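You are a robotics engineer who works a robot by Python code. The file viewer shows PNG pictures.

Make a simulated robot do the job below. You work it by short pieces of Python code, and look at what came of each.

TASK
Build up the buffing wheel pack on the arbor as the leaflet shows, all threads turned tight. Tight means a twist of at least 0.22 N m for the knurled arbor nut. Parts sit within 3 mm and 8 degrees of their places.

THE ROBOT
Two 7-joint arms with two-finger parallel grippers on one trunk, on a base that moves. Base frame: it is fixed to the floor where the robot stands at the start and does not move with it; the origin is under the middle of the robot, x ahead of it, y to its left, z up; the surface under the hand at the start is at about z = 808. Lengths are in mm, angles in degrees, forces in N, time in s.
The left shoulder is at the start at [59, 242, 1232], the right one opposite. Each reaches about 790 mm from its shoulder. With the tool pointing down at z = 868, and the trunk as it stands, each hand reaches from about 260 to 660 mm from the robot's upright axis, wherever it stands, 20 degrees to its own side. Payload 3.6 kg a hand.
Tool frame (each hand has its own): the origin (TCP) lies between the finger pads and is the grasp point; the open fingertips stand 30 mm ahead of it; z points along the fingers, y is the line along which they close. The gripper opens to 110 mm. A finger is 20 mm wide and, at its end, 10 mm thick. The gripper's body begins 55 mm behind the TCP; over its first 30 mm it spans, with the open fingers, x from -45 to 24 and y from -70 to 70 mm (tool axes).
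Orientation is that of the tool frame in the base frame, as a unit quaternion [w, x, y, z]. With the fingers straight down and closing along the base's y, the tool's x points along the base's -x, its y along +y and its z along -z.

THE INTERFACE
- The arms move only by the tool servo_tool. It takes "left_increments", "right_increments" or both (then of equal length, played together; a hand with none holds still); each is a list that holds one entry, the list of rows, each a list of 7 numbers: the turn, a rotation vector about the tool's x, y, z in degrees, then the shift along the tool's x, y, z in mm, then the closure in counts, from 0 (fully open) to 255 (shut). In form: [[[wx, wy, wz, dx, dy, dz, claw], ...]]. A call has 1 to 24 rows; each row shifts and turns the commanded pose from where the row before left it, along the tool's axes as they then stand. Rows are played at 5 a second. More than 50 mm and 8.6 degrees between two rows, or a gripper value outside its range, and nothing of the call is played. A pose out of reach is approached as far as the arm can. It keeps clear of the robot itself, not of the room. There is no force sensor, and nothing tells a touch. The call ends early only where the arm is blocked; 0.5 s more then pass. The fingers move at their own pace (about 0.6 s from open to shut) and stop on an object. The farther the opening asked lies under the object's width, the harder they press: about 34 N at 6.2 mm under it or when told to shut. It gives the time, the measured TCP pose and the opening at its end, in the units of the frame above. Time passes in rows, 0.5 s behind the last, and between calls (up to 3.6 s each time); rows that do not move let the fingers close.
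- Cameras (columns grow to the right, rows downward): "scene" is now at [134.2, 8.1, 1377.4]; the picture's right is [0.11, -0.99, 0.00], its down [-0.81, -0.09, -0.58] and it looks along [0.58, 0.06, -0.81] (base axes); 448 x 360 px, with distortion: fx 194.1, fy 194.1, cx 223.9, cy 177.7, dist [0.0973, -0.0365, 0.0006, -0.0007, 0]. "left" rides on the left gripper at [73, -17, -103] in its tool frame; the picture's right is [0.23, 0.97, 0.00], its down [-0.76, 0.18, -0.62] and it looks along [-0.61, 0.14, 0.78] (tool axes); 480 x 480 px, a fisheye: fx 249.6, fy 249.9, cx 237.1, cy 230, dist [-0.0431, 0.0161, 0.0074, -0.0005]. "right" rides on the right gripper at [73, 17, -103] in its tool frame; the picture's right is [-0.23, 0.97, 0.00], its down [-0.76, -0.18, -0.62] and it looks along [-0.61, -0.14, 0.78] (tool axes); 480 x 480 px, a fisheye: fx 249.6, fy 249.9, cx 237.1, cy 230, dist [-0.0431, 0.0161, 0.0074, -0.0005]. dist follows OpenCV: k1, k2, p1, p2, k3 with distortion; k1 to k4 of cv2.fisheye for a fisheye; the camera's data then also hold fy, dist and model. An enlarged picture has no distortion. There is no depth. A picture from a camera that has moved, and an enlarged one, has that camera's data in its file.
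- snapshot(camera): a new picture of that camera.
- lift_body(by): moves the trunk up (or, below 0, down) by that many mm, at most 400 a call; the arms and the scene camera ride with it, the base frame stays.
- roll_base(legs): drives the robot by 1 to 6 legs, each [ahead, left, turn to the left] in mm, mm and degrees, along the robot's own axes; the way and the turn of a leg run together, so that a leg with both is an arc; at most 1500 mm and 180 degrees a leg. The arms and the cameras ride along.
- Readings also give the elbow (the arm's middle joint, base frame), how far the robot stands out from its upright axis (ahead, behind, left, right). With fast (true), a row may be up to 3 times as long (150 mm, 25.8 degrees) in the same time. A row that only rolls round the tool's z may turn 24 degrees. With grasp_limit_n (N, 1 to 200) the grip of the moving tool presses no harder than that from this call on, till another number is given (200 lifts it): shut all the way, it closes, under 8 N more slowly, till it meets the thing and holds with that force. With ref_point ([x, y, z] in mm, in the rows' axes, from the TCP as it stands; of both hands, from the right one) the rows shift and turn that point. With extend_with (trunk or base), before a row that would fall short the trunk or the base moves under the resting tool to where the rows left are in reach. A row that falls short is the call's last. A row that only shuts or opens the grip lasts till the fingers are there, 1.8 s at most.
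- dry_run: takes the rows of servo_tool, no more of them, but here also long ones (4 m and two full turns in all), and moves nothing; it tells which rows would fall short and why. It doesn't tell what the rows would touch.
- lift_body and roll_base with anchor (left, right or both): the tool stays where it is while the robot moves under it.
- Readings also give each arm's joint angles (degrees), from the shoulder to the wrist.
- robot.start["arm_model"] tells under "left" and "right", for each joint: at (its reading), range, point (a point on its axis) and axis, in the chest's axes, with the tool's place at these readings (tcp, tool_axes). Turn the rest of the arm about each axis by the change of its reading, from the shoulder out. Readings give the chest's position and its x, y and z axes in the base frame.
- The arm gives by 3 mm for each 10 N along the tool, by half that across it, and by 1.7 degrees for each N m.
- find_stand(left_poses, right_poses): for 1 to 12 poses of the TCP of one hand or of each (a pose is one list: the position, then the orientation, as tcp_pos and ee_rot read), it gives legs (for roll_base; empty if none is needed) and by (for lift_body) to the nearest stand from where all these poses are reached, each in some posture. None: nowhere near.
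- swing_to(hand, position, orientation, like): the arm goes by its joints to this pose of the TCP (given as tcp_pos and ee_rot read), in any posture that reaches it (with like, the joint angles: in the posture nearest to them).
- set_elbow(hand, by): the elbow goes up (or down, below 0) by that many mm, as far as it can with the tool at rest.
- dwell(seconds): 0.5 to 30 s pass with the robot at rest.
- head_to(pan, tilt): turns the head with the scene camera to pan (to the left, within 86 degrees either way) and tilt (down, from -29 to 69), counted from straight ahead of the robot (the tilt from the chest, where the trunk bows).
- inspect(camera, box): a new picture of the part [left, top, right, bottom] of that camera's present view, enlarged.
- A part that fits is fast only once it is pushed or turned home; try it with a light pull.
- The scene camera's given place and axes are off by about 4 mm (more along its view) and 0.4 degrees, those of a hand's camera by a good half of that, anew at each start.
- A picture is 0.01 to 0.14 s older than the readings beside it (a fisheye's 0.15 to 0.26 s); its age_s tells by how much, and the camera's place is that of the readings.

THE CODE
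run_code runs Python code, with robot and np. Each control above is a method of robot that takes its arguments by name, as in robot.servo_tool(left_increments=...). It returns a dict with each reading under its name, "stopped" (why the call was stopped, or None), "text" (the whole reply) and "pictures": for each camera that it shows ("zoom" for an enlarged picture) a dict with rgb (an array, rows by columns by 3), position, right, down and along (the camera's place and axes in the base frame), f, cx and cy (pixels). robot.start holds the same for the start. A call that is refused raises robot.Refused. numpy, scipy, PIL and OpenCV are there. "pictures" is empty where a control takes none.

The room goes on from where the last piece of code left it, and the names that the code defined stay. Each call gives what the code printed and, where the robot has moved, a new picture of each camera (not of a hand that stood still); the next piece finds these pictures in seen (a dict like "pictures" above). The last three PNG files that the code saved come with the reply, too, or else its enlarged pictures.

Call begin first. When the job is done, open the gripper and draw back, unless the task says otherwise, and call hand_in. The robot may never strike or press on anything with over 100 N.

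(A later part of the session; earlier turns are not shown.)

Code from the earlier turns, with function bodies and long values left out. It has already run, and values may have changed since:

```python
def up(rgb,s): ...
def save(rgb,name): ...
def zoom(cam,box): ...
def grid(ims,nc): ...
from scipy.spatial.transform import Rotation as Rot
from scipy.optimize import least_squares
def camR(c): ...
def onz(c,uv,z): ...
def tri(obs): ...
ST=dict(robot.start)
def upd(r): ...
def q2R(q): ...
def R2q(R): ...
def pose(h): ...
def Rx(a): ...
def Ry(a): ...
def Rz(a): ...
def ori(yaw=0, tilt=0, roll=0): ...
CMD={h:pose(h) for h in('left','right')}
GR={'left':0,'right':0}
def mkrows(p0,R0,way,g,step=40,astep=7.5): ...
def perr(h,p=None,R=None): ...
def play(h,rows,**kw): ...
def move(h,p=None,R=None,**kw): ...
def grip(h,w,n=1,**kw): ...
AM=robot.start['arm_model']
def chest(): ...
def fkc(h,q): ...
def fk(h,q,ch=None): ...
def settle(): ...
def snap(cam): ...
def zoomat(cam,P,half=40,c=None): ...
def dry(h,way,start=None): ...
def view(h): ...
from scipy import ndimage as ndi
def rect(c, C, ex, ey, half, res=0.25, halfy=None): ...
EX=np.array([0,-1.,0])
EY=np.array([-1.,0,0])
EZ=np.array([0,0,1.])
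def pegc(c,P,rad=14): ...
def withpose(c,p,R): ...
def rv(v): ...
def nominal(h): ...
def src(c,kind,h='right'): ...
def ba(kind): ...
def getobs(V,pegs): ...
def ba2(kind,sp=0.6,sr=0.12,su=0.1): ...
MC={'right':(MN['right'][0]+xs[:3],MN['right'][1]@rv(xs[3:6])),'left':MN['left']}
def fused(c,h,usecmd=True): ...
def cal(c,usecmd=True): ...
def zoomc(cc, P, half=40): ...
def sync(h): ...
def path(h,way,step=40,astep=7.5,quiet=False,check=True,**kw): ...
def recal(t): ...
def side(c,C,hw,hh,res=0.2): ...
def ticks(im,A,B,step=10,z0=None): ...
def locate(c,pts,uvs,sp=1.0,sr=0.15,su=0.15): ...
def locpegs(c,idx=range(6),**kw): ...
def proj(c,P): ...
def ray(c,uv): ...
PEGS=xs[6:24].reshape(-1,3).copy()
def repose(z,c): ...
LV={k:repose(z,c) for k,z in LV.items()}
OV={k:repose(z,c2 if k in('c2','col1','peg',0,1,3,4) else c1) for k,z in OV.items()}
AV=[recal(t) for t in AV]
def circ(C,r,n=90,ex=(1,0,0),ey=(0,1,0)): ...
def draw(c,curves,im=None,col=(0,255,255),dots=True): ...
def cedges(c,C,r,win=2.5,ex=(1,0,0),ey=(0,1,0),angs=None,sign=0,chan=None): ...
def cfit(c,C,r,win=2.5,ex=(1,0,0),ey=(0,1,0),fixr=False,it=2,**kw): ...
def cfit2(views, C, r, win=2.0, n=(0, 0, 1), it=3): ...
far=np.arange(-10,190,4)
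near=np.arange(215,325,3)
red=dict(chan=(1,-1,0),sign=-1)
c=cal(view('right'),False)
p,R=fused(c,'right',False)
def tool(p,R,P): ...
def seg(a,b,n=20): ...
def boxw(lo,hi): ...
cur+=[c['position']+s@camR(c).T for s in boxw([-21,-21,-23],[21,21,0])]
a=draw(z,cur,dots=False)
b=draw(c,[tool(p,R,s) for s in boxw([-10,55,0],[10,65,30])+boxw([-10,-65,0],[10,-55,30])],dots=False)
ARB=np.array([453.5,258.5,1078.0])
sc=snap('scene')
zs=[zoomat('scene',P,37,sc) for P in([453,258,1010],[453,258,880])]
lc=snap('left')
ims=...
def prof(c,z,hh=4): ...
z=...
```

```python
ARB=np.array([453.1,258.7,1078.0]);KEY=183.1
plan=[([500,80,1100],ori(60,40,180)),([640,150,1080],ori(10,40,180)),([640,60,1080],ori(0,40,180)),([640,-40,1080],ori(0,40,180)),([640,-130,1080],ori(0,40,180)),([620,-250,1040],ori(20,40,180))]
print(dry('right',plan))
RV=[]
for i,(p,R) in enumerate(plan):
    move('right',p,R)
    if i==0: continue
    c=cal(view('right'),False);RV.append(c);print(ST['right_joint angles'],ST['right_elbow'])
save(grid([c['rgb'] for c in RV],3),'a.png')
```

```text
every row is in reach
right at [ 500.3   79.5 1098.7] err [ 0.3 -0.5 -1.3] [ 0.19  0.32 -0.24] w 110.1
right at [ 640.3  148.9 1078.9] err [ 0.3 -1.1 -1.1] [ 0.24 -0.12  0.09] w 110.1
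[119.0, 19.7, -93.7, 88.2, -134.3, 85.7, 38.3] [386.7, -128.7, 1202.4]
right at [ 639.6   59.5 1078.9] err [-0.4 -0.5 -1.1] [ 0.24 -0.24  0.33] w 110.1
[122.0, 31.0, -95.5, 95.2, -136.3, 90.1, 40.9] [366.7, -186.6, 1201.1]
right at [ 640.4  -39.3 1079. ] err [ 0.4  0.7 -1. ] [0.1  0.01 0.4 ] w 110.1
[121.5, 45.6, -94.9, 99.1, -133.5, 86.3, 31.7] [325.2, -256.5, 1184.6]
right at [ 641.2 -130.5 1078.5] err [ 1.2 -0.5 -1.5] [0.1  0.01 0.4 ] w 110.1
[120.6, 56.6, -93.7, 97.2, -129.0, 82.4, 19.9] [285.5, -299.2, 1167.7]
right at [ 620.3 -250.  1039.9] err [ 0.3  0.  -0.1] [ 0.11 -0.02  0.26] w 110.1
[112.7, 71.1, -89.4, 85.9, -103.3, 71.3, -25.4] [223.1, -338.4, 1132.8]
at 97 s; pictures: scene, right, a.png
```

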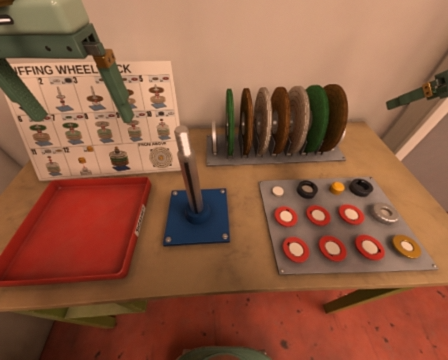

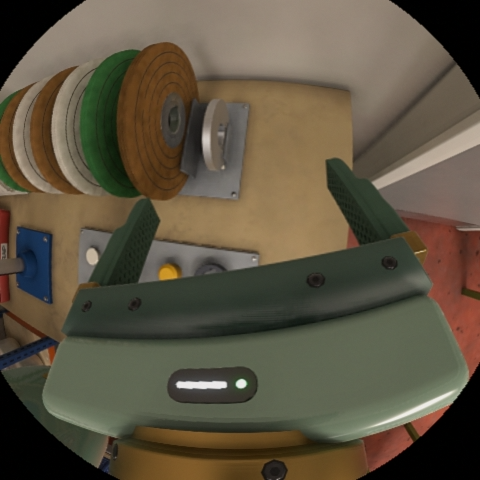

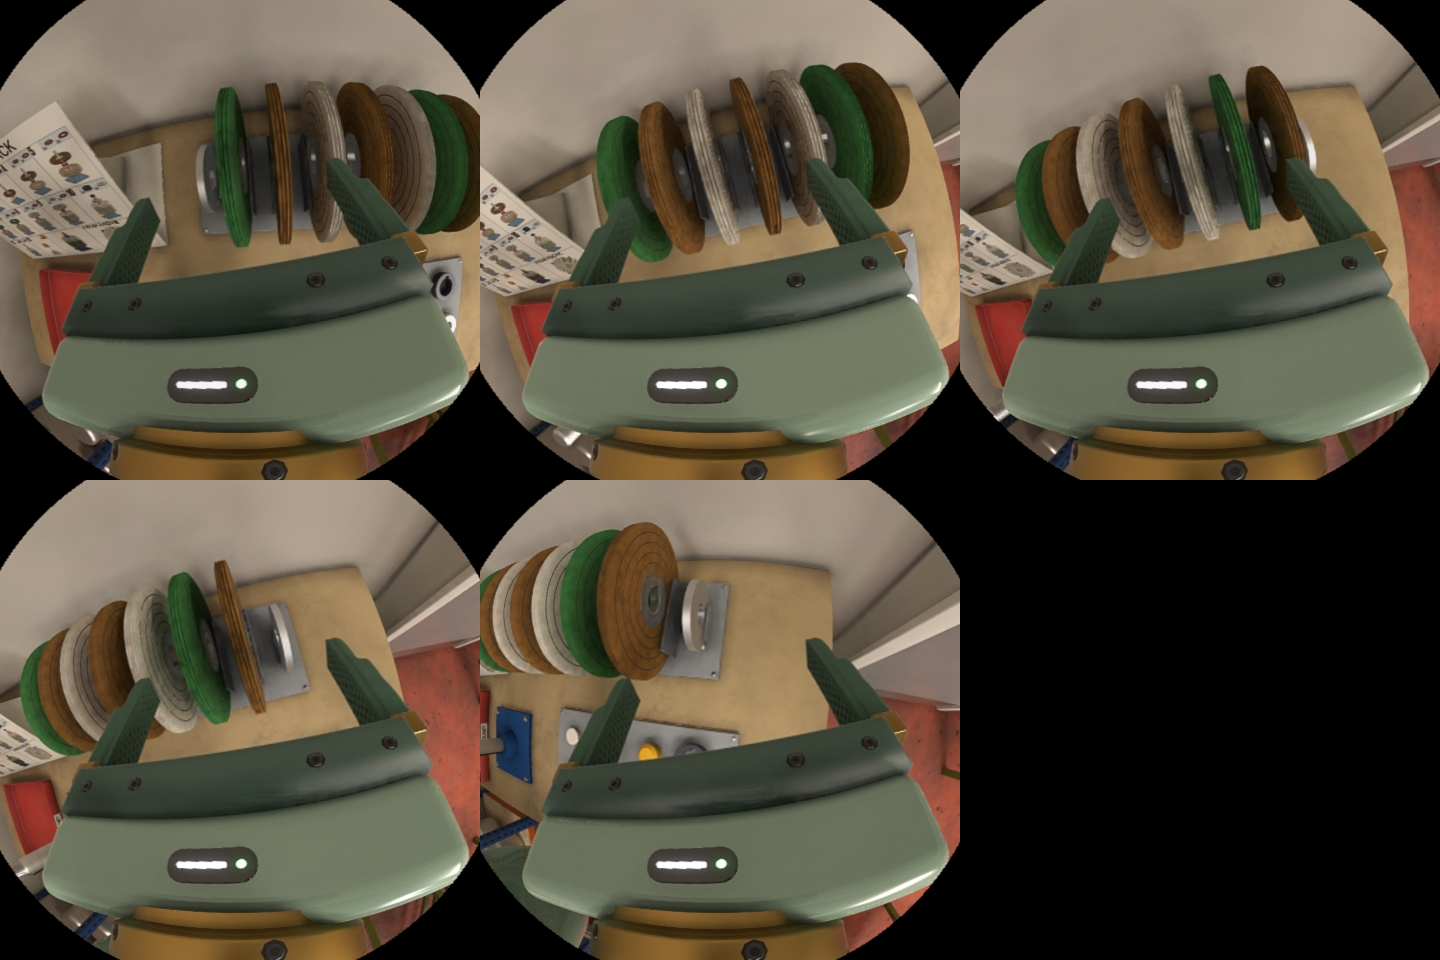

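```python
c=RV[4];za=zoomc(c,c['position']+ray(c,(175,120))[0]*300,42);zb=zoomc(c,c['position']+ray(c,(215,135))[0]*300,42);zc=zoomc(c,c['position']+ray(c,(165,120))[0]*300,90)
save(grid([za['rgb'],zb['rgb'],zc['rgb'],LV['fl']['rgb']],2),'a.png')
print('hub',tri([(c,(173,120)),(LV['fl'],(1305-960,755-480))]))
print('flange',tri([(c,(223,135)),(LV['fl'],(1298-960,866-480))]))
print('bolt RF',tri([(c,(235,194)),(RV[3],(305,686-480))]))
print('bolt RB',tri([(c,(246,106)),(RV[3],(284,607-480))]))
print('bolt LF',onz(RV[0],(206,231),812))
```

```text
hub (array([ 730.57, -134.06,  910.61]), array([1.55, 1.55]))
flange (array([ 732.38, -183.64,  860.73]), array([0.67, 0.67]))
bolt RF (array([ 663.22, -203.73,  805.78]), array([0.44, 0.44]))
bolt RB (array([ 800.95, -198.64,  817.64]), array([1.99, 1.99]))
bolt LF [[637.58 241.14 812.  ]]
at 97 s; pictures: a.png
```

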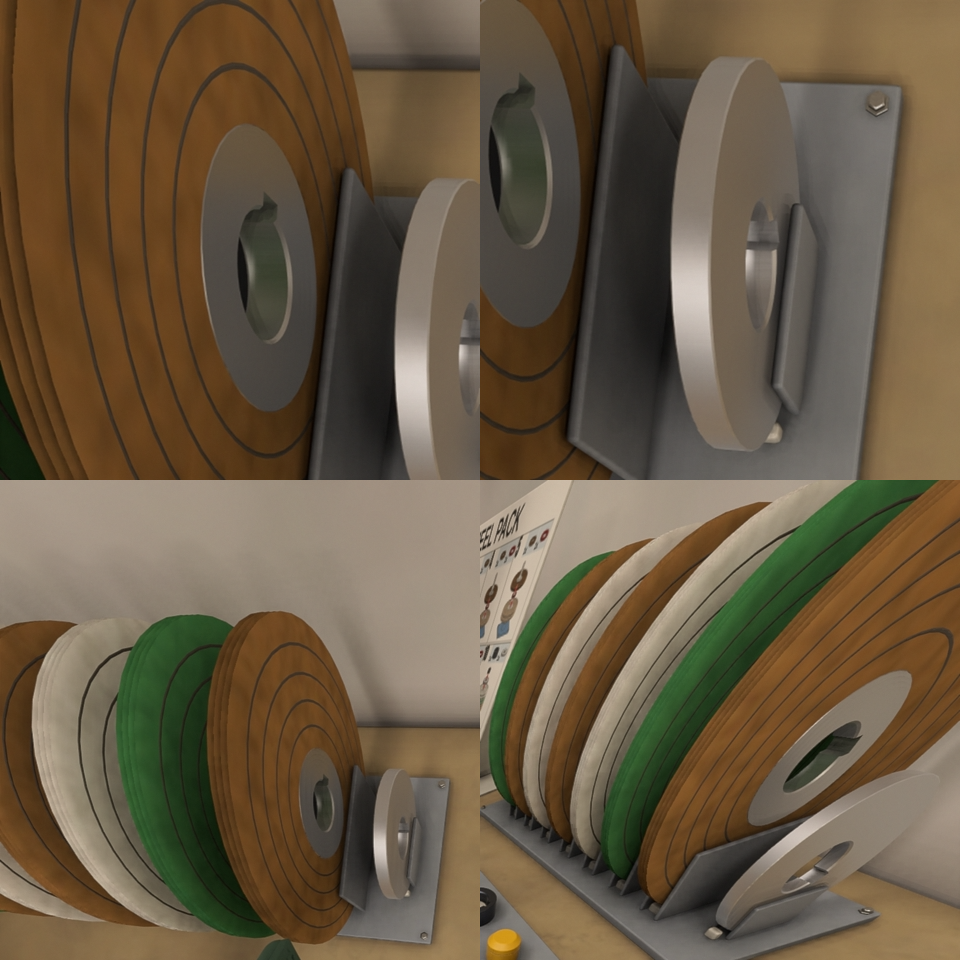

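```python
RA=3.0;U=Rz(RA)@[1,0,0];N=Rz(RA)@[0,1,0]
Hc=np.array([730.6,-134.1,910.6]);Fc=np.array([732.4,-183.6,860.7])
ims=[ticks(*rect(zc,Hc,U,-EZ,110,0.45),step=20),ticks(*rect(za,Hc,U,-EZ,45,0.185)),ticks(*rect(LV['fl'],Hc,U,-EZ,45,0.185)),ticks(*rect(zb,Fc,U,-EZ,55,0.225)),ticks(*rect(LV['fl'],Fc,U,-EZ,55,0.225)),ticks(*rect(LV['fl'],Hc,U,-EZ,110,0.45),step=20)]
save(grid(ims,3),'a.png')
```

```text
at 97 s; pictures: a.png
```

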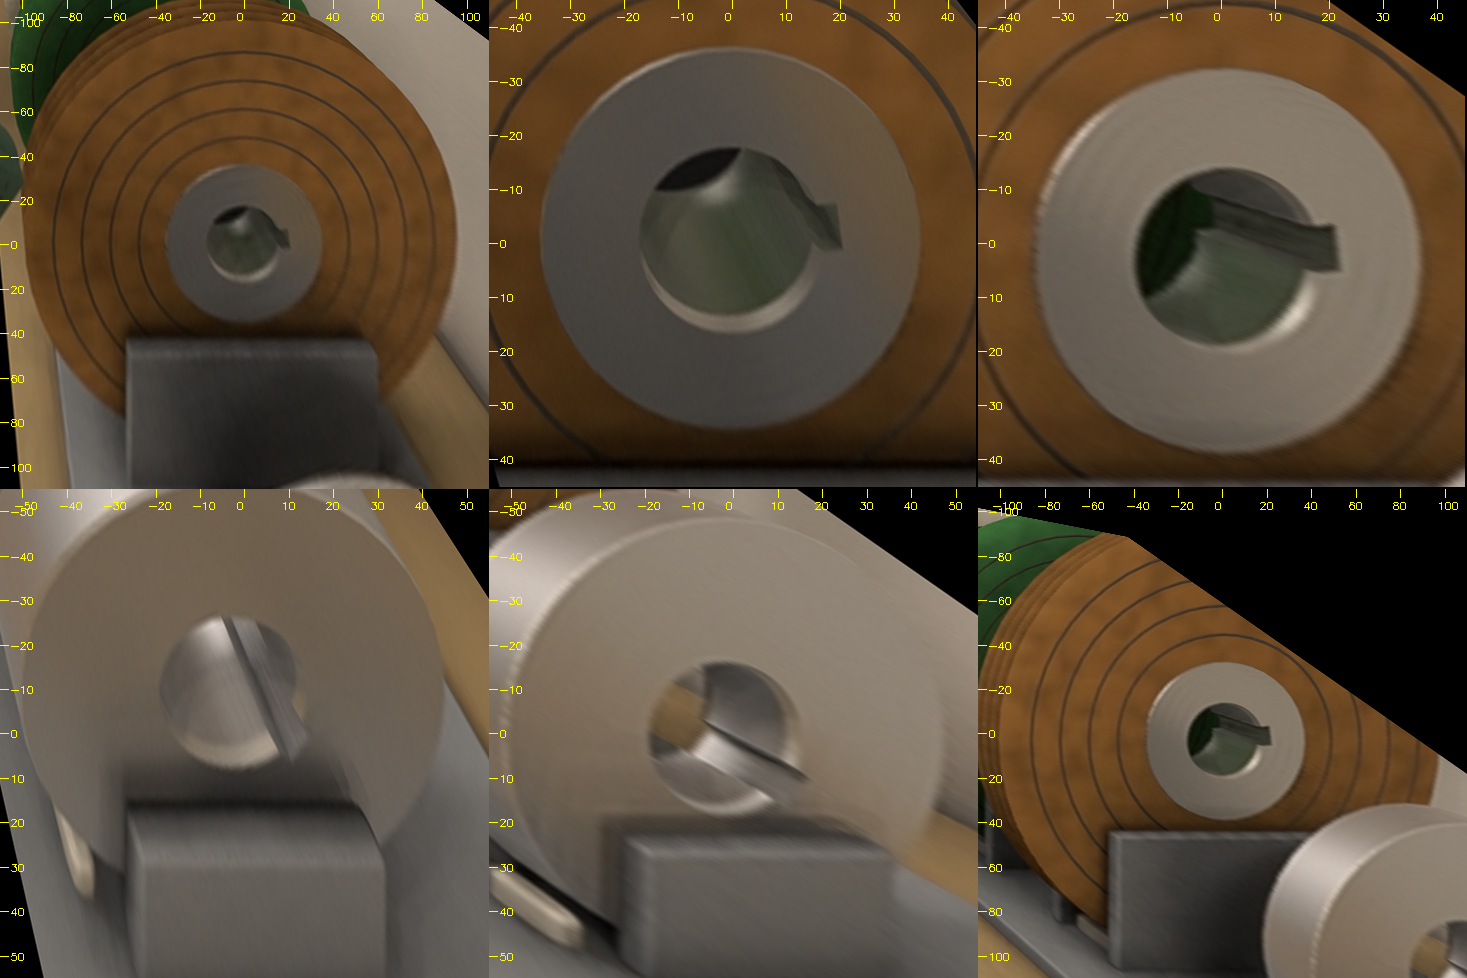

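```python
print(cfit(za,Hc,35,ex=U,ey=EZ),cfit(LV['fl'],Hc+[1.5,0,-3],35,ex=U,ey=EZ))
def vfit2(views,C,r,win=2.0,it=3):
    C=np.array(C,float)
    for i in range(it):
        UU=[(c,ray(c,proj(c,cedges(c,C,r,win,U,EZ,**kw)[0]))) for c,kw in views]
        def f(t):
            o=[]
            for c,D in UU:
                P=c['position']+D*(((t[:3]-c['position'])@N)/(D@N))[:,None];o.append(np.linalg.norm(P-t[:3],axis=1)-t[3])
            return np.concatenate(o)
        s=least_squares(f,[*C,r],loss='soft_l1',f_scale=0.3);s=least_squares(f,s.x,loss='cauchy',f_scale=0.2)
        C=s.x[:3];r=s.x[3];win=max(1,win*0.7)
    return C,round(r,2),np.mean(np.abs(s.fun)<0.4)
Hc,rh,q=vfit2([(za,{}),(LV['fl'],{})],Hc+[0.5,0,-1],35,3.5);print(Hc,rh,q)
Fc,rf,q=vfit2([(zb,dict(angs=np.arange(-20,200,3))),(LV['fl'],dict(angs=np.arange(80,200,3)))],[729,-181.3,860],47.5,3.5);print(Fc,rf,q)
O=Hc.copy()
ims=[]
for c in RV[:4]:
    im,A,B=rect(c,O+N*150+EZ*96-U*18,-N,-U,210,0.28,18);ims.append(ticks(im,A,B,step=10))
save(grid(ims,1),'a.png')
```

```text
(array([ 730.16, -134.12,  911.71]), np.float64(35.257803279640335), np.float64(0.8444444444444444)) (array([ 731.55, -134.13,  907.48]), np.float64(35.43505666071453), np.float64(0.6555555555555556))
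[ 733.78 -132.01  906.76] 35.74 0.4666666666666667
[ 735.41 -179.83  858.83] 47.71 0.47368421052631576
at 97 s; pictures: a.png
```

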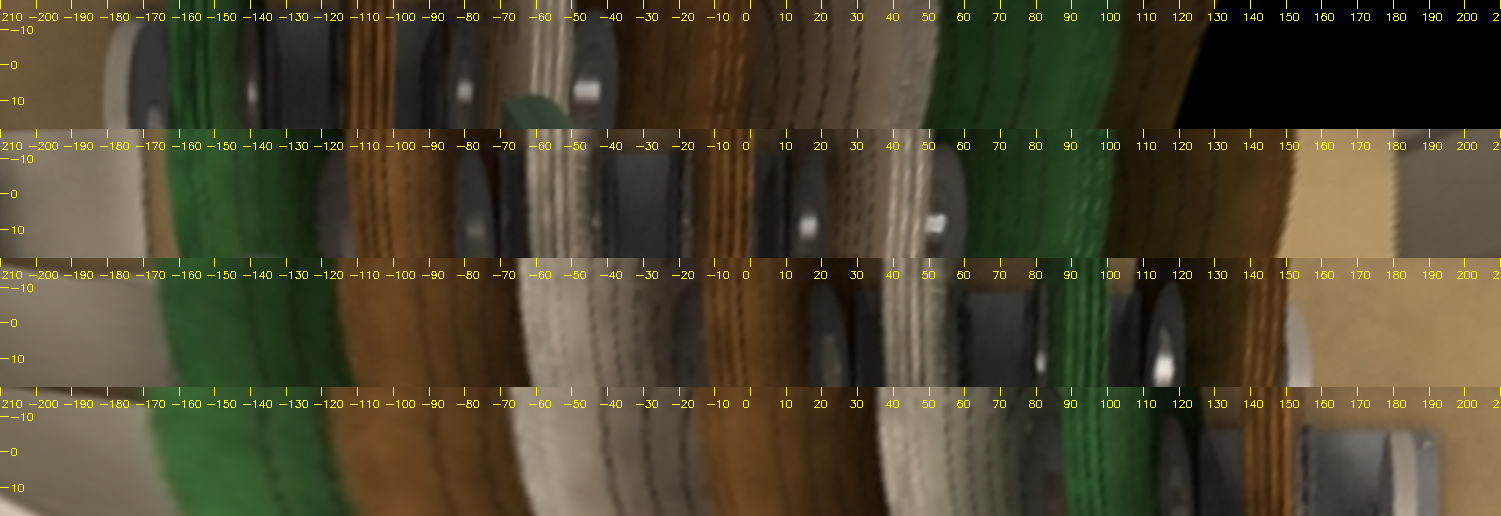

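```python
WC=[np.array([732.3,-132.1,909])+N*(6+50*k) for k in range(7)]
def meas(h):
    c=snap(h);return cal(c,False),fused(c,h,False)
def softsync(h,g=0.7,pm=None):
    if pm is None: c,pm=meas(h)
    p,R=CMD[h];dp=pm[0]-p;dr=Rot.from_matrix(pm[1]@R.T).as_rotvec()
    CMD[h]=(p+g*dp,Rot.from_rotvec(g*dr).as_matrix()@R);return dp,np.degrees(dr)
def goto(h,p,R,**kw):
    move(h,p,R,quiet=True,**kw);e=softsync(h)
    if np.linalg.norm(e[0])>0.5 or np.linalg.norm(e[1])>0.25: move(h,p,R,quiet=True,check=False)
    print('goto',np.array(p),'bias',*e)
def keyangle(c,C,a0,ex=(1,0,0),ey=(0,1,0),span=25,show=None,hw=4.35):
    # keyway side walls and floor on the top face, by edge strength of a template
    ex=np.array(ex,float);ey=np.array(ey,float)
    im,A,B=rect(c,C,ex,-ey,26,0.1);I=np.log(im.astype(np.float32)+8)
    gx=ndi.gaussian_filter(I,(2,2,0),order=(0,1,0));gy=-ndi.gaussian_filter(I,(2,2,0),order=(1,0,0))
    def samp(G,x,y): return np.stack([ndi.map_coordinates(G[...,k],[(26-y)/0.1,(x+26)/0.1],order=1) for k in range(3)],-1)
    best=[]
    for a in np.arange(a0-span,a0+span,0.25):
        d=np.array([np.cos(np.radians(a)),np.sin(np.radians(a))]);n=np.array([-d[1],d[0]]);rr=np.linspace(17.2,19.6,10);sc=[]
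        for w in(hw-0.2,hw,hw+0.2):
            t=1
            for s in(1,-1):
                P=rr[:,None]*d+s*w*n;t*=np.linalg.norm((samp(gx,P[:,0],P[:,1])*n[0]+samp(gy,P[:,0],P[:,1])*n[1]).mean(0))
            sc.append(np.sqrt(t))
        best.append((max(sc),a))
    return max(best)[1]
def kwshape(C,a,ex=(1,0,0),ey=(0,1,0),hw=4.35,r0=15.5,r1=20.2):
    ex=np.array(ex,float);ey=np.array(ey,float);d=np.cos(np.radians(a))*ex+np.sin(np.radians(a))*ey;n=-np.sin(np.radians(a))*ex+np.cos(np.radians(a))*ey
    return np.array(C)+np.array([r0*d+hw*n,r1*d+hw*n,r1*d-hw*n,r0*d-hw*n])
def rcam(C,ex,ey,half,res):
    # pseudo camera for drawing onto a rect() picture
    ex=np.array(ex,float);ey=np.array(ey,float);al=np.cross(ex,ey);D=1e6
    return dict(position=np.array(C)-al*D,right=ex,down=ey,along=al,f=D/res,cx=half/res+0.5,cy=half/res+0.5)
def topview(c,C,curves=(),half=32,res=0.13,ex=EX,ey=EY):
    im,A,B=rect(c,C,ex,ey,half,res);rc=rcam(C,ex,ey,half,res);rc['rgb']=im
    return ticks(draw(rc,curves,dots=False),A,B)
def bright(im,g=0.6): return (255*(im/255.)**g).astype(np.uint8)
COL1=np.array([525.76,-45.8,828.2]);COL2=np.array([532.7,-193.9,828.3])
KA={}
ims=[]
for k,C,a0 in[('col1',COL1,-54),('col2',COL2,-3)]+[(j,PEGS[j]+[0,0,0.5],a) for j,a in enumerate((-24,68,164,52,149,243))]:
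    if isinstance(k,int): C=cfit(OV[k],C,28,**red)[0]
    KA[k]=keyangle(OV[k],C,a0);print(k,C,KA[k]);ims.append(bright(topview(OV[k],C,[kwshape(C,KA[k])],half=26,res=0.14)))
save(grid(ims,4),'a.png')
path('right',[([560,-200,1040],ori(40,20,180)),([525.8,-45.8,960],ori(140,0,180))])
grip('right',68)
goto('right',[525.8,-45.8,885],ori(140,0,180));print(ST['right_joint angles'])
```

```text
col1 [525.76 -45.8  828.2 ] -54.75
col2 [ 532.7 -193.9  828.3] -2.75
0 [438.69  32.03 821.97] -23.75
1 [442.74 -49.8  821.97] 69.75
2 [ 446.77 -131.4   821.97] 164.0
3 [355.73  27.85 821.97] 54.5
4 [359.85 -54.09 821.97] 148.25
5 [ 363.85 -135.6   821.97] 241.5
right at [526.7 -45.3 958.9] err [ 0.9  0.5 -1.1] [-0.18  0.19  0.27] w 110.1
right width 68.1
goto [525.8 -45.8 885. ] bias [0.99 0.58 0.22] [-0.24  0.32  0.25]
[112.2, 45.5, -110.0, 100.7, -112.2, 89.9, -112.7]
at 103 s; pictures: scene, right, a.png
```

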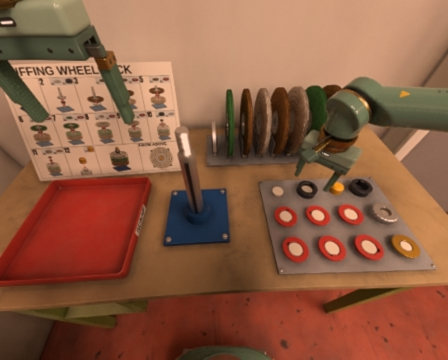

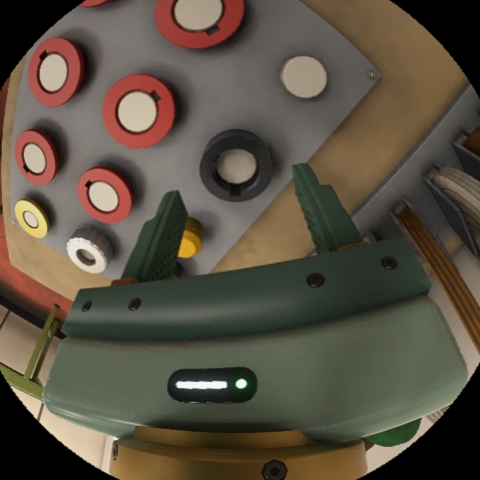

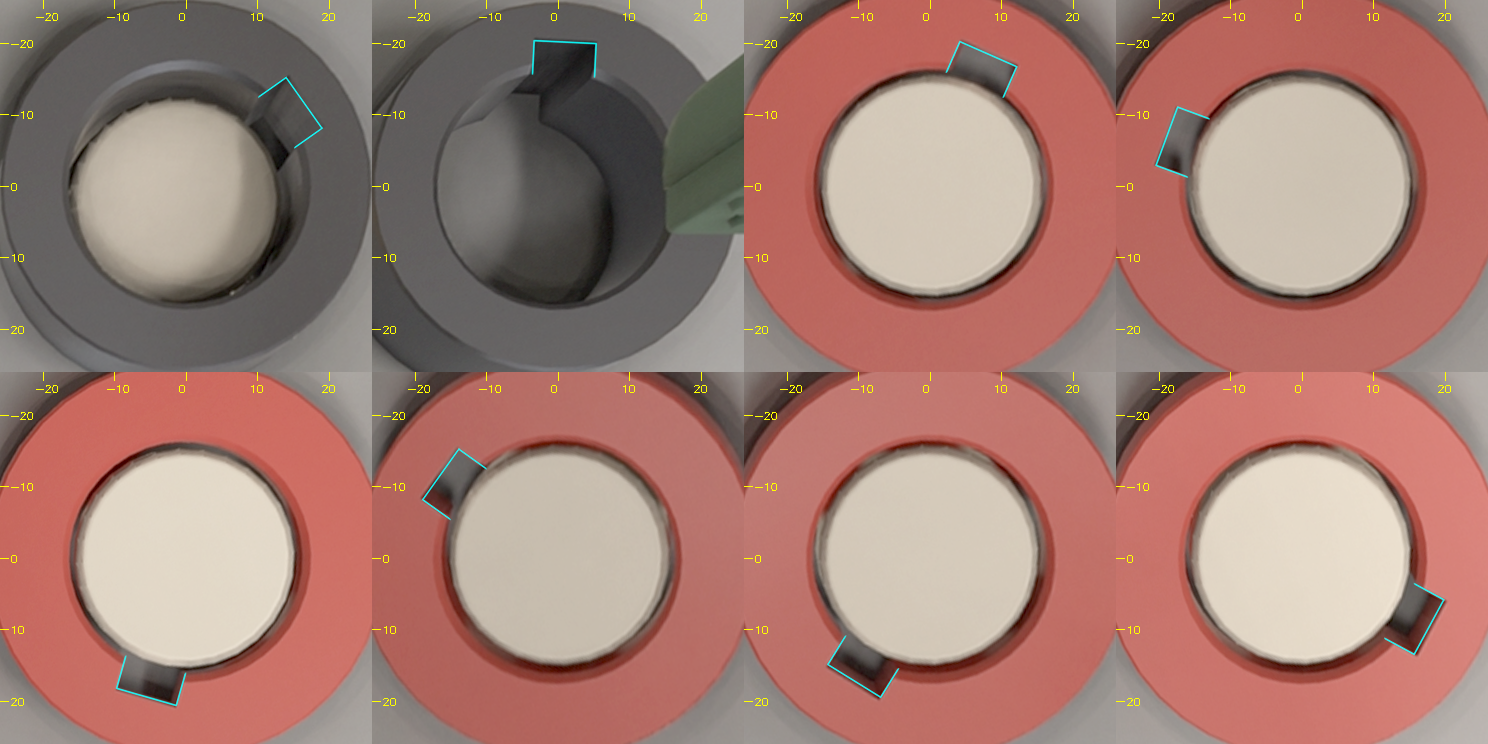

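```python
def roll(h,deg,step=15,dz=0,**kw):
    n=max(1,int(np.ceil(abs(deg)/step)))
    r=play(h,[[0,0,deg/n,0,0,dz/n,GR[h]]]*n,**kw)
    if 'short' in r['text']: print(r['text']);raise RuntimeError('short')
    return r
def rel(h,d,**kw): return move(h,CMD[h][0]+np.array(d,float),None,**kw)
c,(p,R)=meas('right');z=zoomc(c,COL1,50);print(cfit(z,COL1,25.9,1.5),p)
move('right',[525.8,-45.8,846],ori(140,0,180),step=20)
grip('right',0);print(perr('right'))
rel('right',[0,0,1.5],check=False)
roll('right',177.2);print(perr('right'),ST['right_joint angles'])
c,(p,R)=meas('right');z=zoomc(c,COL1,55);C=cfit(z,COL1+[0,0,1.5],25.9,2);print(C,p)
a=keyangle(z,C[0],128);print(a);save(bright(topview(z,C[0],[kwshape(C[0],a)])),'a.png')
```

```text
(array([525.34, -45.41, 828.2 ]), np.float64(25.915088247431058), np.float64(0.8333333333333334)) [525.75 -45.89 884.64]
right at [526.3 -46.3 845.5] err [ 0.5 -0.5 -0.5] [ 0.43 -0.16 -0.24] w 68.1
right width 51.4
(array([ 0.9, -0.6,  0. ]), array([ 0.43, -0.16, -0.35]))
right at [524.7 -45.8 845.5] err [-1.1 -0.  -2. ] [ 0.32 -0.12 -0.35] w 51.4
(array([-1.4, -0.3, -2.3]), array([ 0.18, -0.18, -0.25])) [92.8, 46.9, -90.0, 99.8, -129.2, 101.0, 59.6]
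(array([526.16, -47.23, 829.7 ]), np.float64(25.534504395973126), np.float64(0.7222222222222222)) [524.94 -46.01 845.48]
128.0
at 108 s; pictures: scene, right, a.png
```

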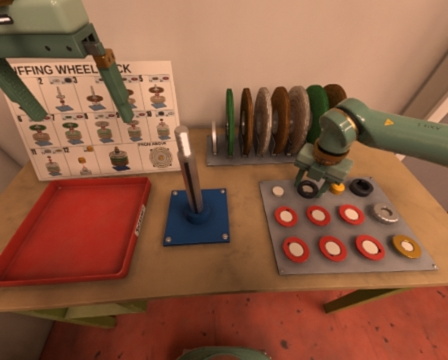

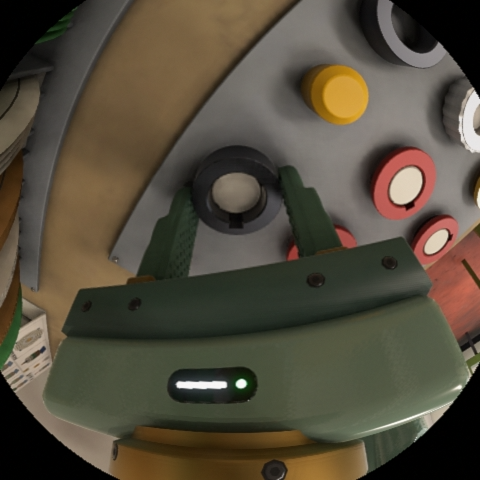

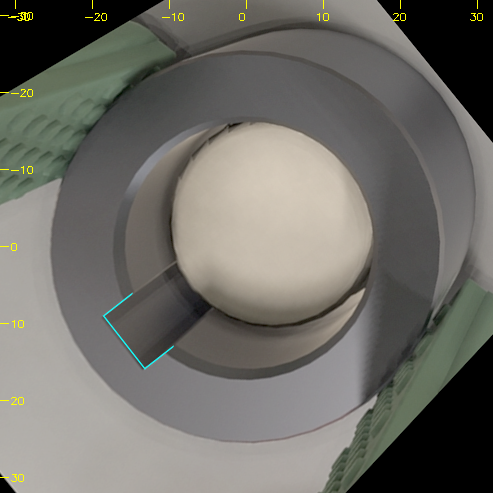

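```python
def boxpts(lo,hi,s=4):
    ax=[np.linspace(l,h,max(2,int(np.ceil((h-l)/s))+1)) for l,h in zip(lo,hi)];G=np.stack(np.meshgrid(*ax,indexing='ij'),-1)
    m=np.zeros(G.shape[:3],bool);m[[0,-1]]=True;m[:,[0,-1]]=True;m[:,:,[0,-1]]=True;return G[m]
def handpts(w,h='right'):
    a=w/2;P={}
    f=np.r_[boxpts([-10,a,3],[10,a+10,30],2.5),boxpts([-10,a,-55],[10,a+16,3])];P['finger']=np.r_[f,f*[1,-1,1]]
    yb=max(64,a+16);P['body']=np.r_[boxpts([-45,-yb,-85],[24,yb,-55],5),boxpts([-30,-64,-105],[30,64,-85],6)]
    P['wrist']=np.concatenate([circ([0,0,z],40 if z>-140 else 52,30) for z in np.arange(-105,-240,-10.)])
    P['cam']=MC[h][0]+boxpts([-14,-14,-26],[14,14,2])@MC[h][1].T
    return P
def cyl(C,r,h0,h1,ax=EZ):
    C=np.array(C,float);ax=np.array(ax,float)
    def f(P):
        d=P-C;t=d@ax;q=np.stack([np.linalg.norm(d-t[:,None]*ax,axis=1)-r,np.maximum(h0-t,t-h1)],1)
        return np.minimum(q.max(1),0)+np.linalg.norm(np.maximum(q,0),axis=1)
    return f
def box(C,half,R=Rz(3)):
    def f(P):
        q=np.abs((P-np.array(C,float))@R)-np.array(half);return np.minimum(q.max(1),0)+np.linalg.norm(np.maximum(q,0),axis=1)
    return f
def vc(C,r,z1,z0=805): return cyl([C[0],C[1],0],r,z0,z1)
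OB={'table':box([555,200,785],[290,585,20]),'plate':box([446,-91,806],[125,168,2.3]),'wall':box([950,200,1200],[100,2000,1200]),
 'abase':box([453,258.6,807],[80,80,6]),'boss':vc(ARB,33,840),'shaft':vc(ARB,16,1030),'key':box(np.r_[ARB[:2]+17.5*(Rz(KEY)@[1,0,0])[:2],930],[2,4,89]),'thread':vc(ARB,12,1078),
 'rack':box([724,24,807],[78,232,4]),'leaflet':box([690,540,930],[100,232,130]),'tray':box([420,515,818],[135,135,14]),
 'peg':vc([521.6,36.2],15.4,818),'col1':vc(COL1,26,828.3),'col2':vc(COL2,26,828.3),'cap':vc([529.8,-127.6],16,834),'nut':vc([451,-213.3],27.5,828.4),'wash':vc([368,-217.4],26,821.7)}
for j in range(6): OB['r%d'%j]=vc(PEGS[j],28,822.3)
for k in range(7):
    OB['w%d'%k]=cyl(WC[k],100,-7,7,N);OB['s%d'%k]=box(WC[k]*[1,1,0]+[0,0,840],[56,11,28])
FC=[WC[0]*[1,1,0]-N*50+[0,0,859],WC[6]*[1,1,0]+N*50+[0,0,859]]
for k in range(2):
    OB['f%d'%k]=cyl(FC[k],48,-5,5,N);OB['fs%d'%k]=box(FC[k]*[1,1,0]+[0,0,825],[28,9,14])
def clear(p,R,w,skip=(),extra=None,n=3,h='right'):
    H=handpts(w,h);o=[]
    if extra is not None: H['load']=extra
    for a,P in H.items():
        W=np.array(p)+P@R.T
        for b,f in OB.items():
            if b not in skip: o.append((round(float(f(W).min()),1),a,b))
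    return sorted(o)[:n]
def clearpath(way,w,skip=(),extra=None,start=None,n=3):
    p,R=start or CMD['right'];rows,_,_=mkrows(p,R,way,0,12,5);best={}
    for r in rows:
        p=p+R@np.array(r[3:6]);R=R@rv(r[:3])
        for d,a,b in clear(p,R,w,skip,extra,5): best[(a,b)]=min(d,best.get((a,b),1e9))
    return sorted([(d,)+k for k,d in best.items()])[:n]
def slant(C,zc,yaw,b=4,t=55):
    R=ori(yaw,t,180);c=np.array([C[0]+b*np.cos(np.radians(yaw)),C[1]+b*np.sin(np.radians(yaw)),zc]);return c-R@np.array([-10,0,30.]),R
grip('right',68)
softsync('right');move('right',[525.8,-45.8,900],None)
p,R=slant(COL1,811.5,35,5)
print(p,clear(p,R,68,n=5))
way=[(p+[0,0,70],R),(p+[0,0,30],R)];print(clearpath(way,68))
path('right',way);goto('right',p+[0,0,25],R);print(ST['right_joint angles'],ST['right_elbow'])
c,_=meas('right');c=locpegs(c);z=zoomc(c,COL1,50);C=cfit(z,COL1,25.9,1.5);print(C)
a=keyangle(z,C[0],128);print(a);save(bright(topview(z,C[0],[kwshape(C[0],a)])),'a.png')
```

```text
right width 68.5
right at [525.8 -46.5 901. ] err [ 0.  -0.7  1. ] [ 0.08 -0.08 -0.08] w 68.5
[514.42 -53.74 836.9 ] [(3.2, 'finger', 'plate'), (6.5, 'finger', 'table'), (7.3, 'finger', 'cap'), (8.0, 'finger', 'col1'), (9.3, 'body', 'r1')]
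[(15.6, 'finger', 'col1'), (28.5, 'finger', 'cap'), (33.2, 'finger', 'plate')]
right at [513.  -52.4 868.8] err [-1.42  1.34  1.9 ] [ 0.31  0.04 -0.07] w 68.5
goto [514.42 -53.74 861.9 ] bias [ 0.64 -0.66  0.64] [ 0.29  0.2  -0.11]
[77.0, 74.7, -90.1, 124.7, -155.0, 28.5, 37.6] [199.4, -346.6, 1064.6]
no pegs
(array([525.14, -46.48, 828.2 ]), np.float64(25.956678733775043), np.float64(0.7444444444444445))
128.0
at 114 s; pictures: scene, right, a.png
```

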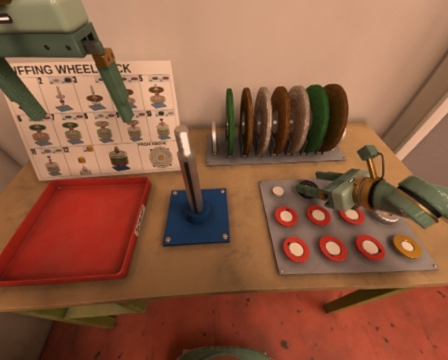

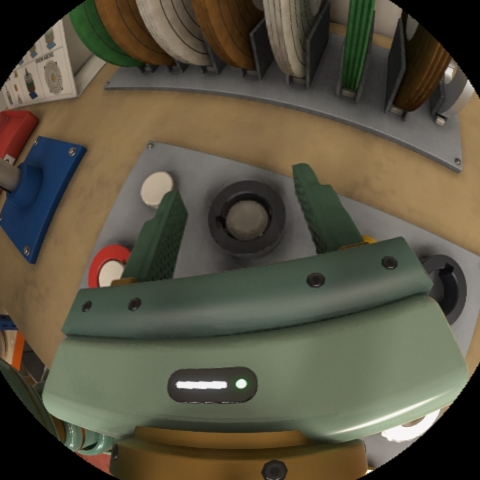

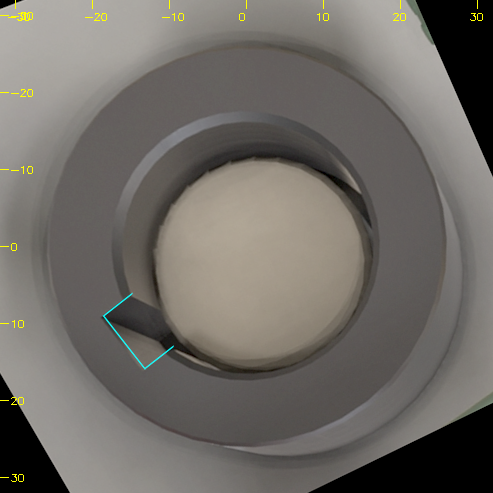

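```python
move('right',p,R,step=12)
grip('right',0);c,pm=meas('right');print(pm[0]-p)
def hold_from(C,pm,ka):
    # part frame in the tool: origin = centre of top face, z = axis (up), x = keyway
    return [pm[1].T@(np.array(C)-pm[0]),pm[1].T@Rz(ka)]
HOLD=hold_from(C[0],pm,a)
rel('right',[0,0,25],step=12);rel('right',[0,0,40])
def partpose(pm,H=None):
    H=H or HOLD;return pm[0]+pm[1]@H[0],pm[1]@H[1]
def fitring(z,C,Rp,r,win=2.0,tiltprior=1.5,**kw):
    # pose of a circle of known radius from one view
    C=np.array(C,float);R0=Rp.copy();t=np.r_[C,0,0]
    for it in range(3):
        Rc=R0@rv([t[3],t[4],0]);P,g=cedges(z,t[:3],r,win,Rc[:,0],Rc[:,1],**kw);D=ray(z,proj(z,P))
        def f(t):
            n=(R0@rv([t[3],t[4],0]))[:,2];X=z['position']+D*(((t[:3]-z['position'])@n)/(D@n))[:,None]
            return np.r_[np.linalg.norm(X-t[:3],axis=1)-r,t[3:]/tiltprior*0.15,(t[:3]-C)/2*0.15]
        s=least_squares(f,t,loss='soft_l1',f_scale=0.2);s=least_squares(f,s.x,loss='cauchy',f_scale=0.12);t=s.x;win=max(0.7,win*0.55)
    return t[:3],R0@rv([t[3],t[4],0]),t[3:],np.mean(np.abs(s.fun)<0.2)
def inhand(r,half=55,**kw):
    global HOLD
    c,pm=meas('right');C,Rp=partpose(pm);z=zoomc(c,C,half)
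    C2,R2,tl,q=fitring(z,C,Rp,r,**kw);a=keyangle(z,C2,0,R2[:,0],R2[:,1],span=12);R2=R2@Rz(a)
    print('inhand shift',C2-C,'tilt',tl,'q',round(q,2),'key',a)
    H=[pm[1].T@(C2-pm[0]),pm[1].T@R2]
    im=bright(topview(z,C2,[kwshape(C2,0,R2[:,0],R2[:,1]),circ(C2,r,90,R2[:,0],R2[:,1])[::1]],half=r+5,res=(r+5)/240,ex=-R2[:,1],ey=-R2[:,0]))
    return H,im,z
H,im,z=inhand(25.9);print(HOLD[0],H[0]);save(grid([im,bright(z['rgb'])],2),'a.png')
```

```text
right at [512.8 -53.2 836.2] err [-1.62  0.54 -0.7 ] [ 0.02 -0.22 -0.11] w 68.5
right width 50.9
[-1.15  1.02  0.08]
right at [512.9 -52.3 860.3] err [-1.52  1.44 -1.6 ] [-0.09  0.12  0.15] w 50.9
right at [514.2 -52.7 901.9] err [-0.22  1.04  0.  ] [-0.19  0.09  0.1 ] w 50.9
inhand shift [-0.49  1.6   0.3 ] tilt [-0.   -0.11] q 0.85 key -1.0
[ 0.46  1.73 15.93] [ 1.    0.15 16.18]
at 118 s; pictures: scene, right, a.png
```

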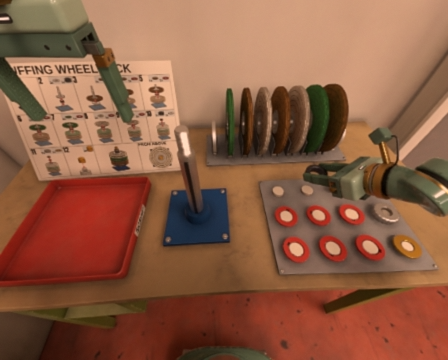

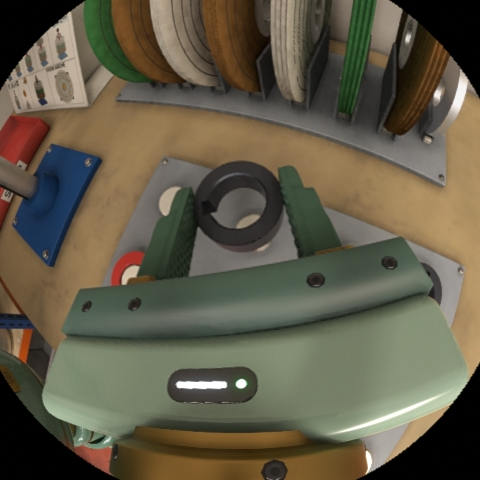

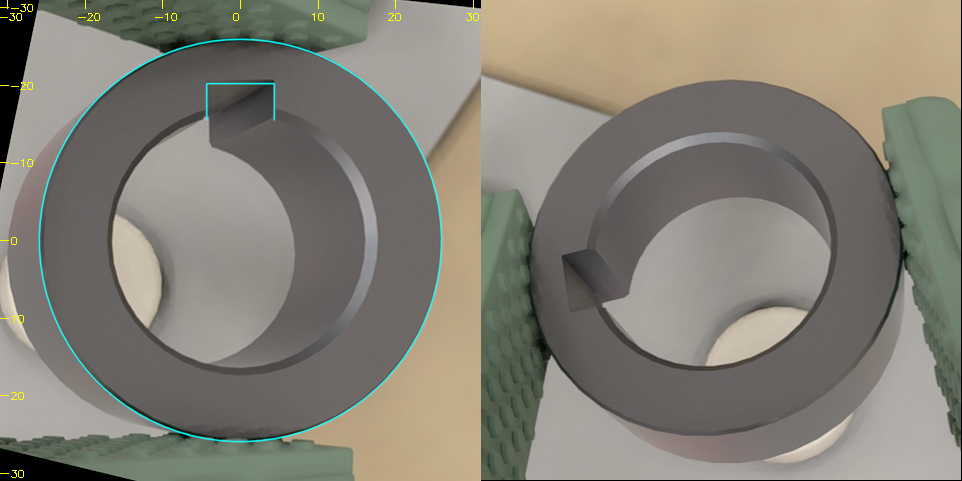

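```python
HOLD=H;del OB['col1'];OB['peg1']=vc(COL1,15.4,818)
def ik(h,p,R,q0,w=0.02):
    rg=np.array(AM[h]['range']);q0=np.clip(np.array(q0,float),rg[:,0]+1,rg[:,1]-1);ch=chest()
    def f(q):
        a,B,_,_=fk(h,q,ch);return np.r_[a-p,3*np.degrees(Rot.from_matrix(B@R.T).as_rotvec()),w*(q-q0)]
    s=least_squares(f,q0,bounds=(rg[:,0],rg[:,1]));return s.x,np.linalg.norm(s.fun[:6])
LP,LR=np.array([410,450,940.]),ori(-75,80,180)
rng=np.random.default_rng(0)
for i in range(10):
    q0=np.r_[80,60,-70,110,rng.uniform(-150,150,3)];q,e=ik('left',LP,LR,q0)
    if e<1: print(q.round(0),fk('left',q)[2][3])
sync('left');move('left',[400,520,1170],ori(0,0));print(ST['left_joint angles'],ST['left_elbow'])
```

```text
[  68.   90.  -82.  119.  -16.   50. -127.] [ 125.91  746.21 1095.37]
[ -17.   94.    0.  119. -164.  -50.   73.] [ 134.26  745.69 1111.31]
[  67.   90.  -82.  119.  -16.   50. -127.] [ 125.92  746.2  1095.36]
[  68.   90.  -83.  119.  -16.   50. -127.] [ 125.92  746.2  1095.36]
[  0.  48.  14. 119. 146. -79. 136.] [ 83.01 672.52 906.31]
[  67.   90.  -82.  119.  -16.   50. -127.] [ 125.93  746.2  1095.35]
[  68.   90.  -82.  119.  -16.   50. -127.] [ 125.92  746.2  1095.36]
[  67.   90.  -82.  119.  -16.   50. -127.] [ 125.93  746.2  1095.36]
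[-30. 133. -15. 119.  33.  77. 172.] [ 262.28  666.3  1242.65]
Traceback (most recent call last):
  File "code37", line 13, in <module>
    sync('left');move('left',[400,520,1170],ori(0,0));print(ST['left_joint angles'],ST['left_elbow'])
                 ~~~~^^^^^^^^^^^^^^^^^^^^^^^^^^^^^^^^
  File "code6", line 54, in move
    return path(h,[(p,R)],**kw)
  File "code18", line 10, in path
    if 'every row is in reach' not in t: raise RuntimeError(t)
                                         ^^^^^^^^^^^^^^^^^^^^^
RuntimeError: left hand would fall short: row 1 (row 1: joint 5 at its end (1 is at the shoulder); short by 135.0 mm and 0.0 degrees; another posture of the arm reaches the last pose; with extend_with the robot looks for a place from which the rows are in reach)
at 118 s; pictures: scene
```

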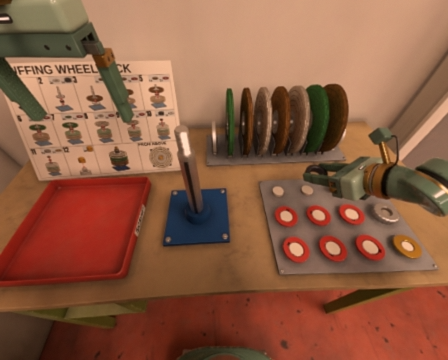

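```python
p0,R0=CMD['left'];print(p0,ST['left_joint angles'])
for p,R in[(p0+[0,0,170],R0),(p0+[40,60,170],R0),(p0+[0,60,100],ori(0,0,-30)),(p0+[0,60,100],Rx(-30)@R0),(p0+[0,60,100],Ry(30)@R0),(p0+[60,100,100],Ry(15)@Rx(-15)@R0)]:
    print(dry('left',[(p,R)]))
qa=np.array(ST['left_joint angles'])
for tp,tR in[([440,480,1200],ori(-90,60,180)),([440,480,1250],ori(-90,30,180))]:
    q,e=ik('left',np.array(tp,float),tR,[100,60,-82,110,-30,60,-110]);print(q,e)
    for s in np.linspace(0,1,9):
        a,B,pts,_=fk('left',qa+(q-qa)*s);print(a.round(0),B[:,2],pts[3].round(0),pts[5].round(0),clear(a,B,110,h='left',n=1))
```

```text
[ 441.2   390.36 1132.39] [152.5, 42.3, -113.0, 107.2, 163.8, -112.5, 95.2]
left hand would fall short: row 1 (row 1: joint 5 at its end (1 is at the shoulder); short by 169.0 mm and 0.0 degrees; another posture of the arm reaches the last pose; with extend_with the robot looks for a place from which the rows are in reach)
left hand would fall short: row 1 (row 1: joint 5 at its end (1 is at the shoulder); short by 184.0 mm and 0.0 degrees; another posture of the arm reaches the last pose; with extend_with the robot looks for a place from which the rows are in reach)
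left hand would fall short: row 1 (row 1: joint 5 at its end (1 is at the shoulder); short by 114.0 mm and 29.0 degrees; another posture of the arm reaches the last pose; with extend_with the robot looks for a place from which the rows are in reach)
left hand would fall short: row 1 (row 1: joint 5 at its end (1 is at the shoulder); short by 115.0 mm and 30.0 degrees; another posture of the arm reaches the last pose; with extend_with the robot looks for a place from which the rows are in reach)
left hand would fall short: row 1 (row 1: joint 5 at its end (1 is at the shoulder); short by 117.0 mm and 31.0 degrees; the last pose is in reach with the trunk moved by 50.0 mm; with extend_with the robot looks for a place from which the rows are in reach)
left hand would fall short: row 1 (row 1: joint 5 at its end (1 is at the shoulder); short by 152.0 mm and 21.0 degrees; another posture of the arm reaches the last pose; with extend_with the robot looks for a place from which the rows are in reach)
[123.67  74.51 -80.61  97.12 -59.97 102.18 -84.54] 0.012806164920629458
[ 441.  392. 1132.] [ 0.01 -0.   -1.  ] [ 269.  624. 1292.] [ 440.  393. 1322.] [(61.2, 'finger', 'thread')]
[ 524.  374. 1155.] [ 0.41 -0.23 -0.88] [ 269.  641. 1272.] [ 447.  418. 1323.] [(73.1, 'finger', 'leaflet')]
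[ 594.  371. 1220.] [ 0.74 -0.4  -0.54] [ 267.  657. 1253.] [ 453.  446. 1323.] [(134.8, 'finger', 'leaflet')]
[ 619.  378. 1305.] [ 0.85 -0.52 -0.08] [ 262.  671. 1234.] [ 457.  476. 1321.] [(159.6, 'finger', 'wall')]
[ 594.  385. 1372.] [ 0.71 -0.65  0.28] [ 255.  685. 1215.] [ 459.  508. 1318.] [(201.6, 'cam', 'leaflet')]
[ 540.  387. 1389.] [ 0.43 -0.81  0.4 ] [ 245.  697. 1198.] [ 459.  541. 1314.] [(226.6, 'wrist', 'leaflet')]
[ 490.  394. 1351.] [ 0.18 -0.96  0.22] [ 232.  709. 1181.] [ 456.  576. 1308.] [(213.8, 'body', 'leaflet')]
[ 459.  422. 1276.] [ 0.05 -0.99 -0.13] [ 218.  719. 1166.] [ 450.  610. 1302.] [(181.2, 'body', 'leaflet')]
[ 440.  480. 1200.] [ 0.   -0.87 -0.5 ] [ 201.  727. 1153.] [ 440.  645. 1295.] [(146.5, 'finger', 'leaflet')]
[ 154.89   57.47 -105.     86.11  -83.14  128.08  -93.68] 0.022922028910463056
[ 441.  392. 1132.] [ 0.01 -0.   -1.  ] [ 269.  624. 1292.] [ 440.  393. 1322.] [(61.2, 'finger', 'thread')]
[ 536.  373. 1175.] [ 0.48 -0.2  -0.85] [ 263.  632. 1288.] [ 444.  411. 1337.] [(86.5, 'finger', 'leaflet')]
[ 605.  362. 1270.] [ 0.83 -0.37 -0.43] [ 258.  640. 1284.] [ 447.  432. 1351.] [(176.7, 'finger', 'wall')]
[ 608.  350. 1376.] [ 0.84 -0.54  0.06] [ 252.  648. 1280.] [ 449.  453. 1364.] [(177.1, 'finger', 'wall')]
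[ 557.  330. 1435.] [ 0.56 -0.77  0.31] [ 247.  655. 1276.] [ 450.  476. 1376.] [(257.5, 'cam', 'wall')]
[ 496.  318. 1422.] [ 0.25 -0.95  0.18] [ 241.  662. 1271.] [ 450.  499. 1388.] [(268.3, 'body', 'thread')]
[ 461.  339. 1357.] [ 0.07 -0.97 -0.21] [ 235.  669. 1266.] [ 448.  524. 1398.] [(251.7, 'finger', 'thread')]
[ 450.  400. 1289.] [ 0.03 -0.78 -0.62] [ 229.  676. 1261.] [ 444.  549. 1407.] [(215.3, 'finger', 'leaflet')]
[ 440.  480. 1250.] [ 0.   -0.5  -0.87] [ 223.  682. 1256.] [ 440.  575. 1415.] [(181.8, 'finger', 'leaflet')]
at 118 s; pictures: scene
```

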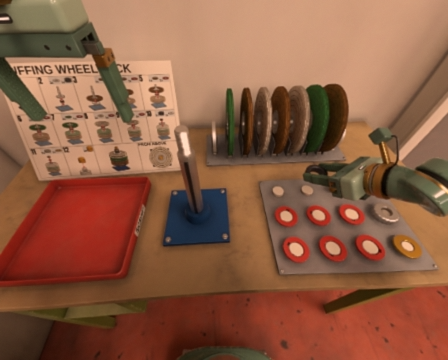

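```python
qb,e=ik('left',np.array([440,480,1200.]),ori(-90,60,180),[100,60,-82,110,-30,60,-110])
for s in(0.3,0.65,1.0):
    q=qa+(qb-qa)*s;a,B,_,_=fk('left',q)
    r=upd(robot.swing_to(hand='left',position=[float(x) for x in a],orientation=R2q(B),like=[float(x) for x in q]));print(r['stopped'],ST['left_tcp_pos'],ST['left_joint angles'])
sync('left')
way=[([430,470,1100],ori(-88,75,180)),([430,455,960],ori(-85,80,180))]
print(dry('left',way))
```

```text
None [610.4, 372.8, 1253.9] [142.5, 52.5, -101.6, 104.1, 96.8, -49.1, 40.8]
None [529.4, 385.3, 1385.8] [135.3, 63.2, -94.2, 100.7, 21.4, 27.6, -24.4]
None [441.0, 477.1, 1199.6] [130.7, 74.7, -89.2, 97.2, -57.6, 100.9, -85.6]
every row is in reach
at 125 s; pictures: scene, left
```

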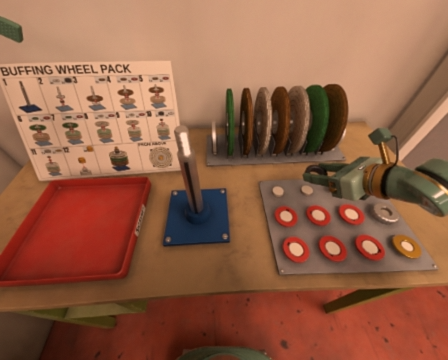

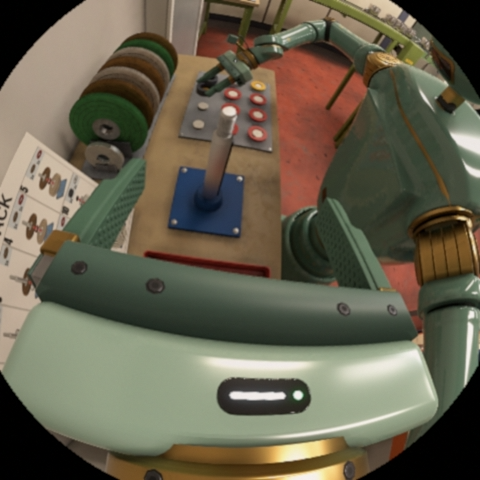

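```python
lc=cal(view('left'),False);lc=locpegs(lc,sp=2.5,sr=0.3)
z1=zoomc(lc,FC[1]+N*5,42);z2=zoomc(lc,WC[6]+N*7,42)
ims=[ticks(*rect(z1,FC[1]+N*5,U,-EZ,55,0.23)),ticks(*rect(z2,WC[6]+N*7,U,-EZ,45,0.19))]
save(grid(ims,2),'a.png')
zs=[zoom('scene',b)['rgb'] for b in([45,75,120,125],[110,75,185,125],[20,135,95,185],[115,105,190,155],[85,135,160,185],[55,105,130,155])]
save(up(grid(zs,2),1.6),'b.png')
```

```text
loc 3 [-0.51 -0.95  0.6  -0.16  0.11 -0.13]
at 125 s; pictures: scene, a.png, b.png
```

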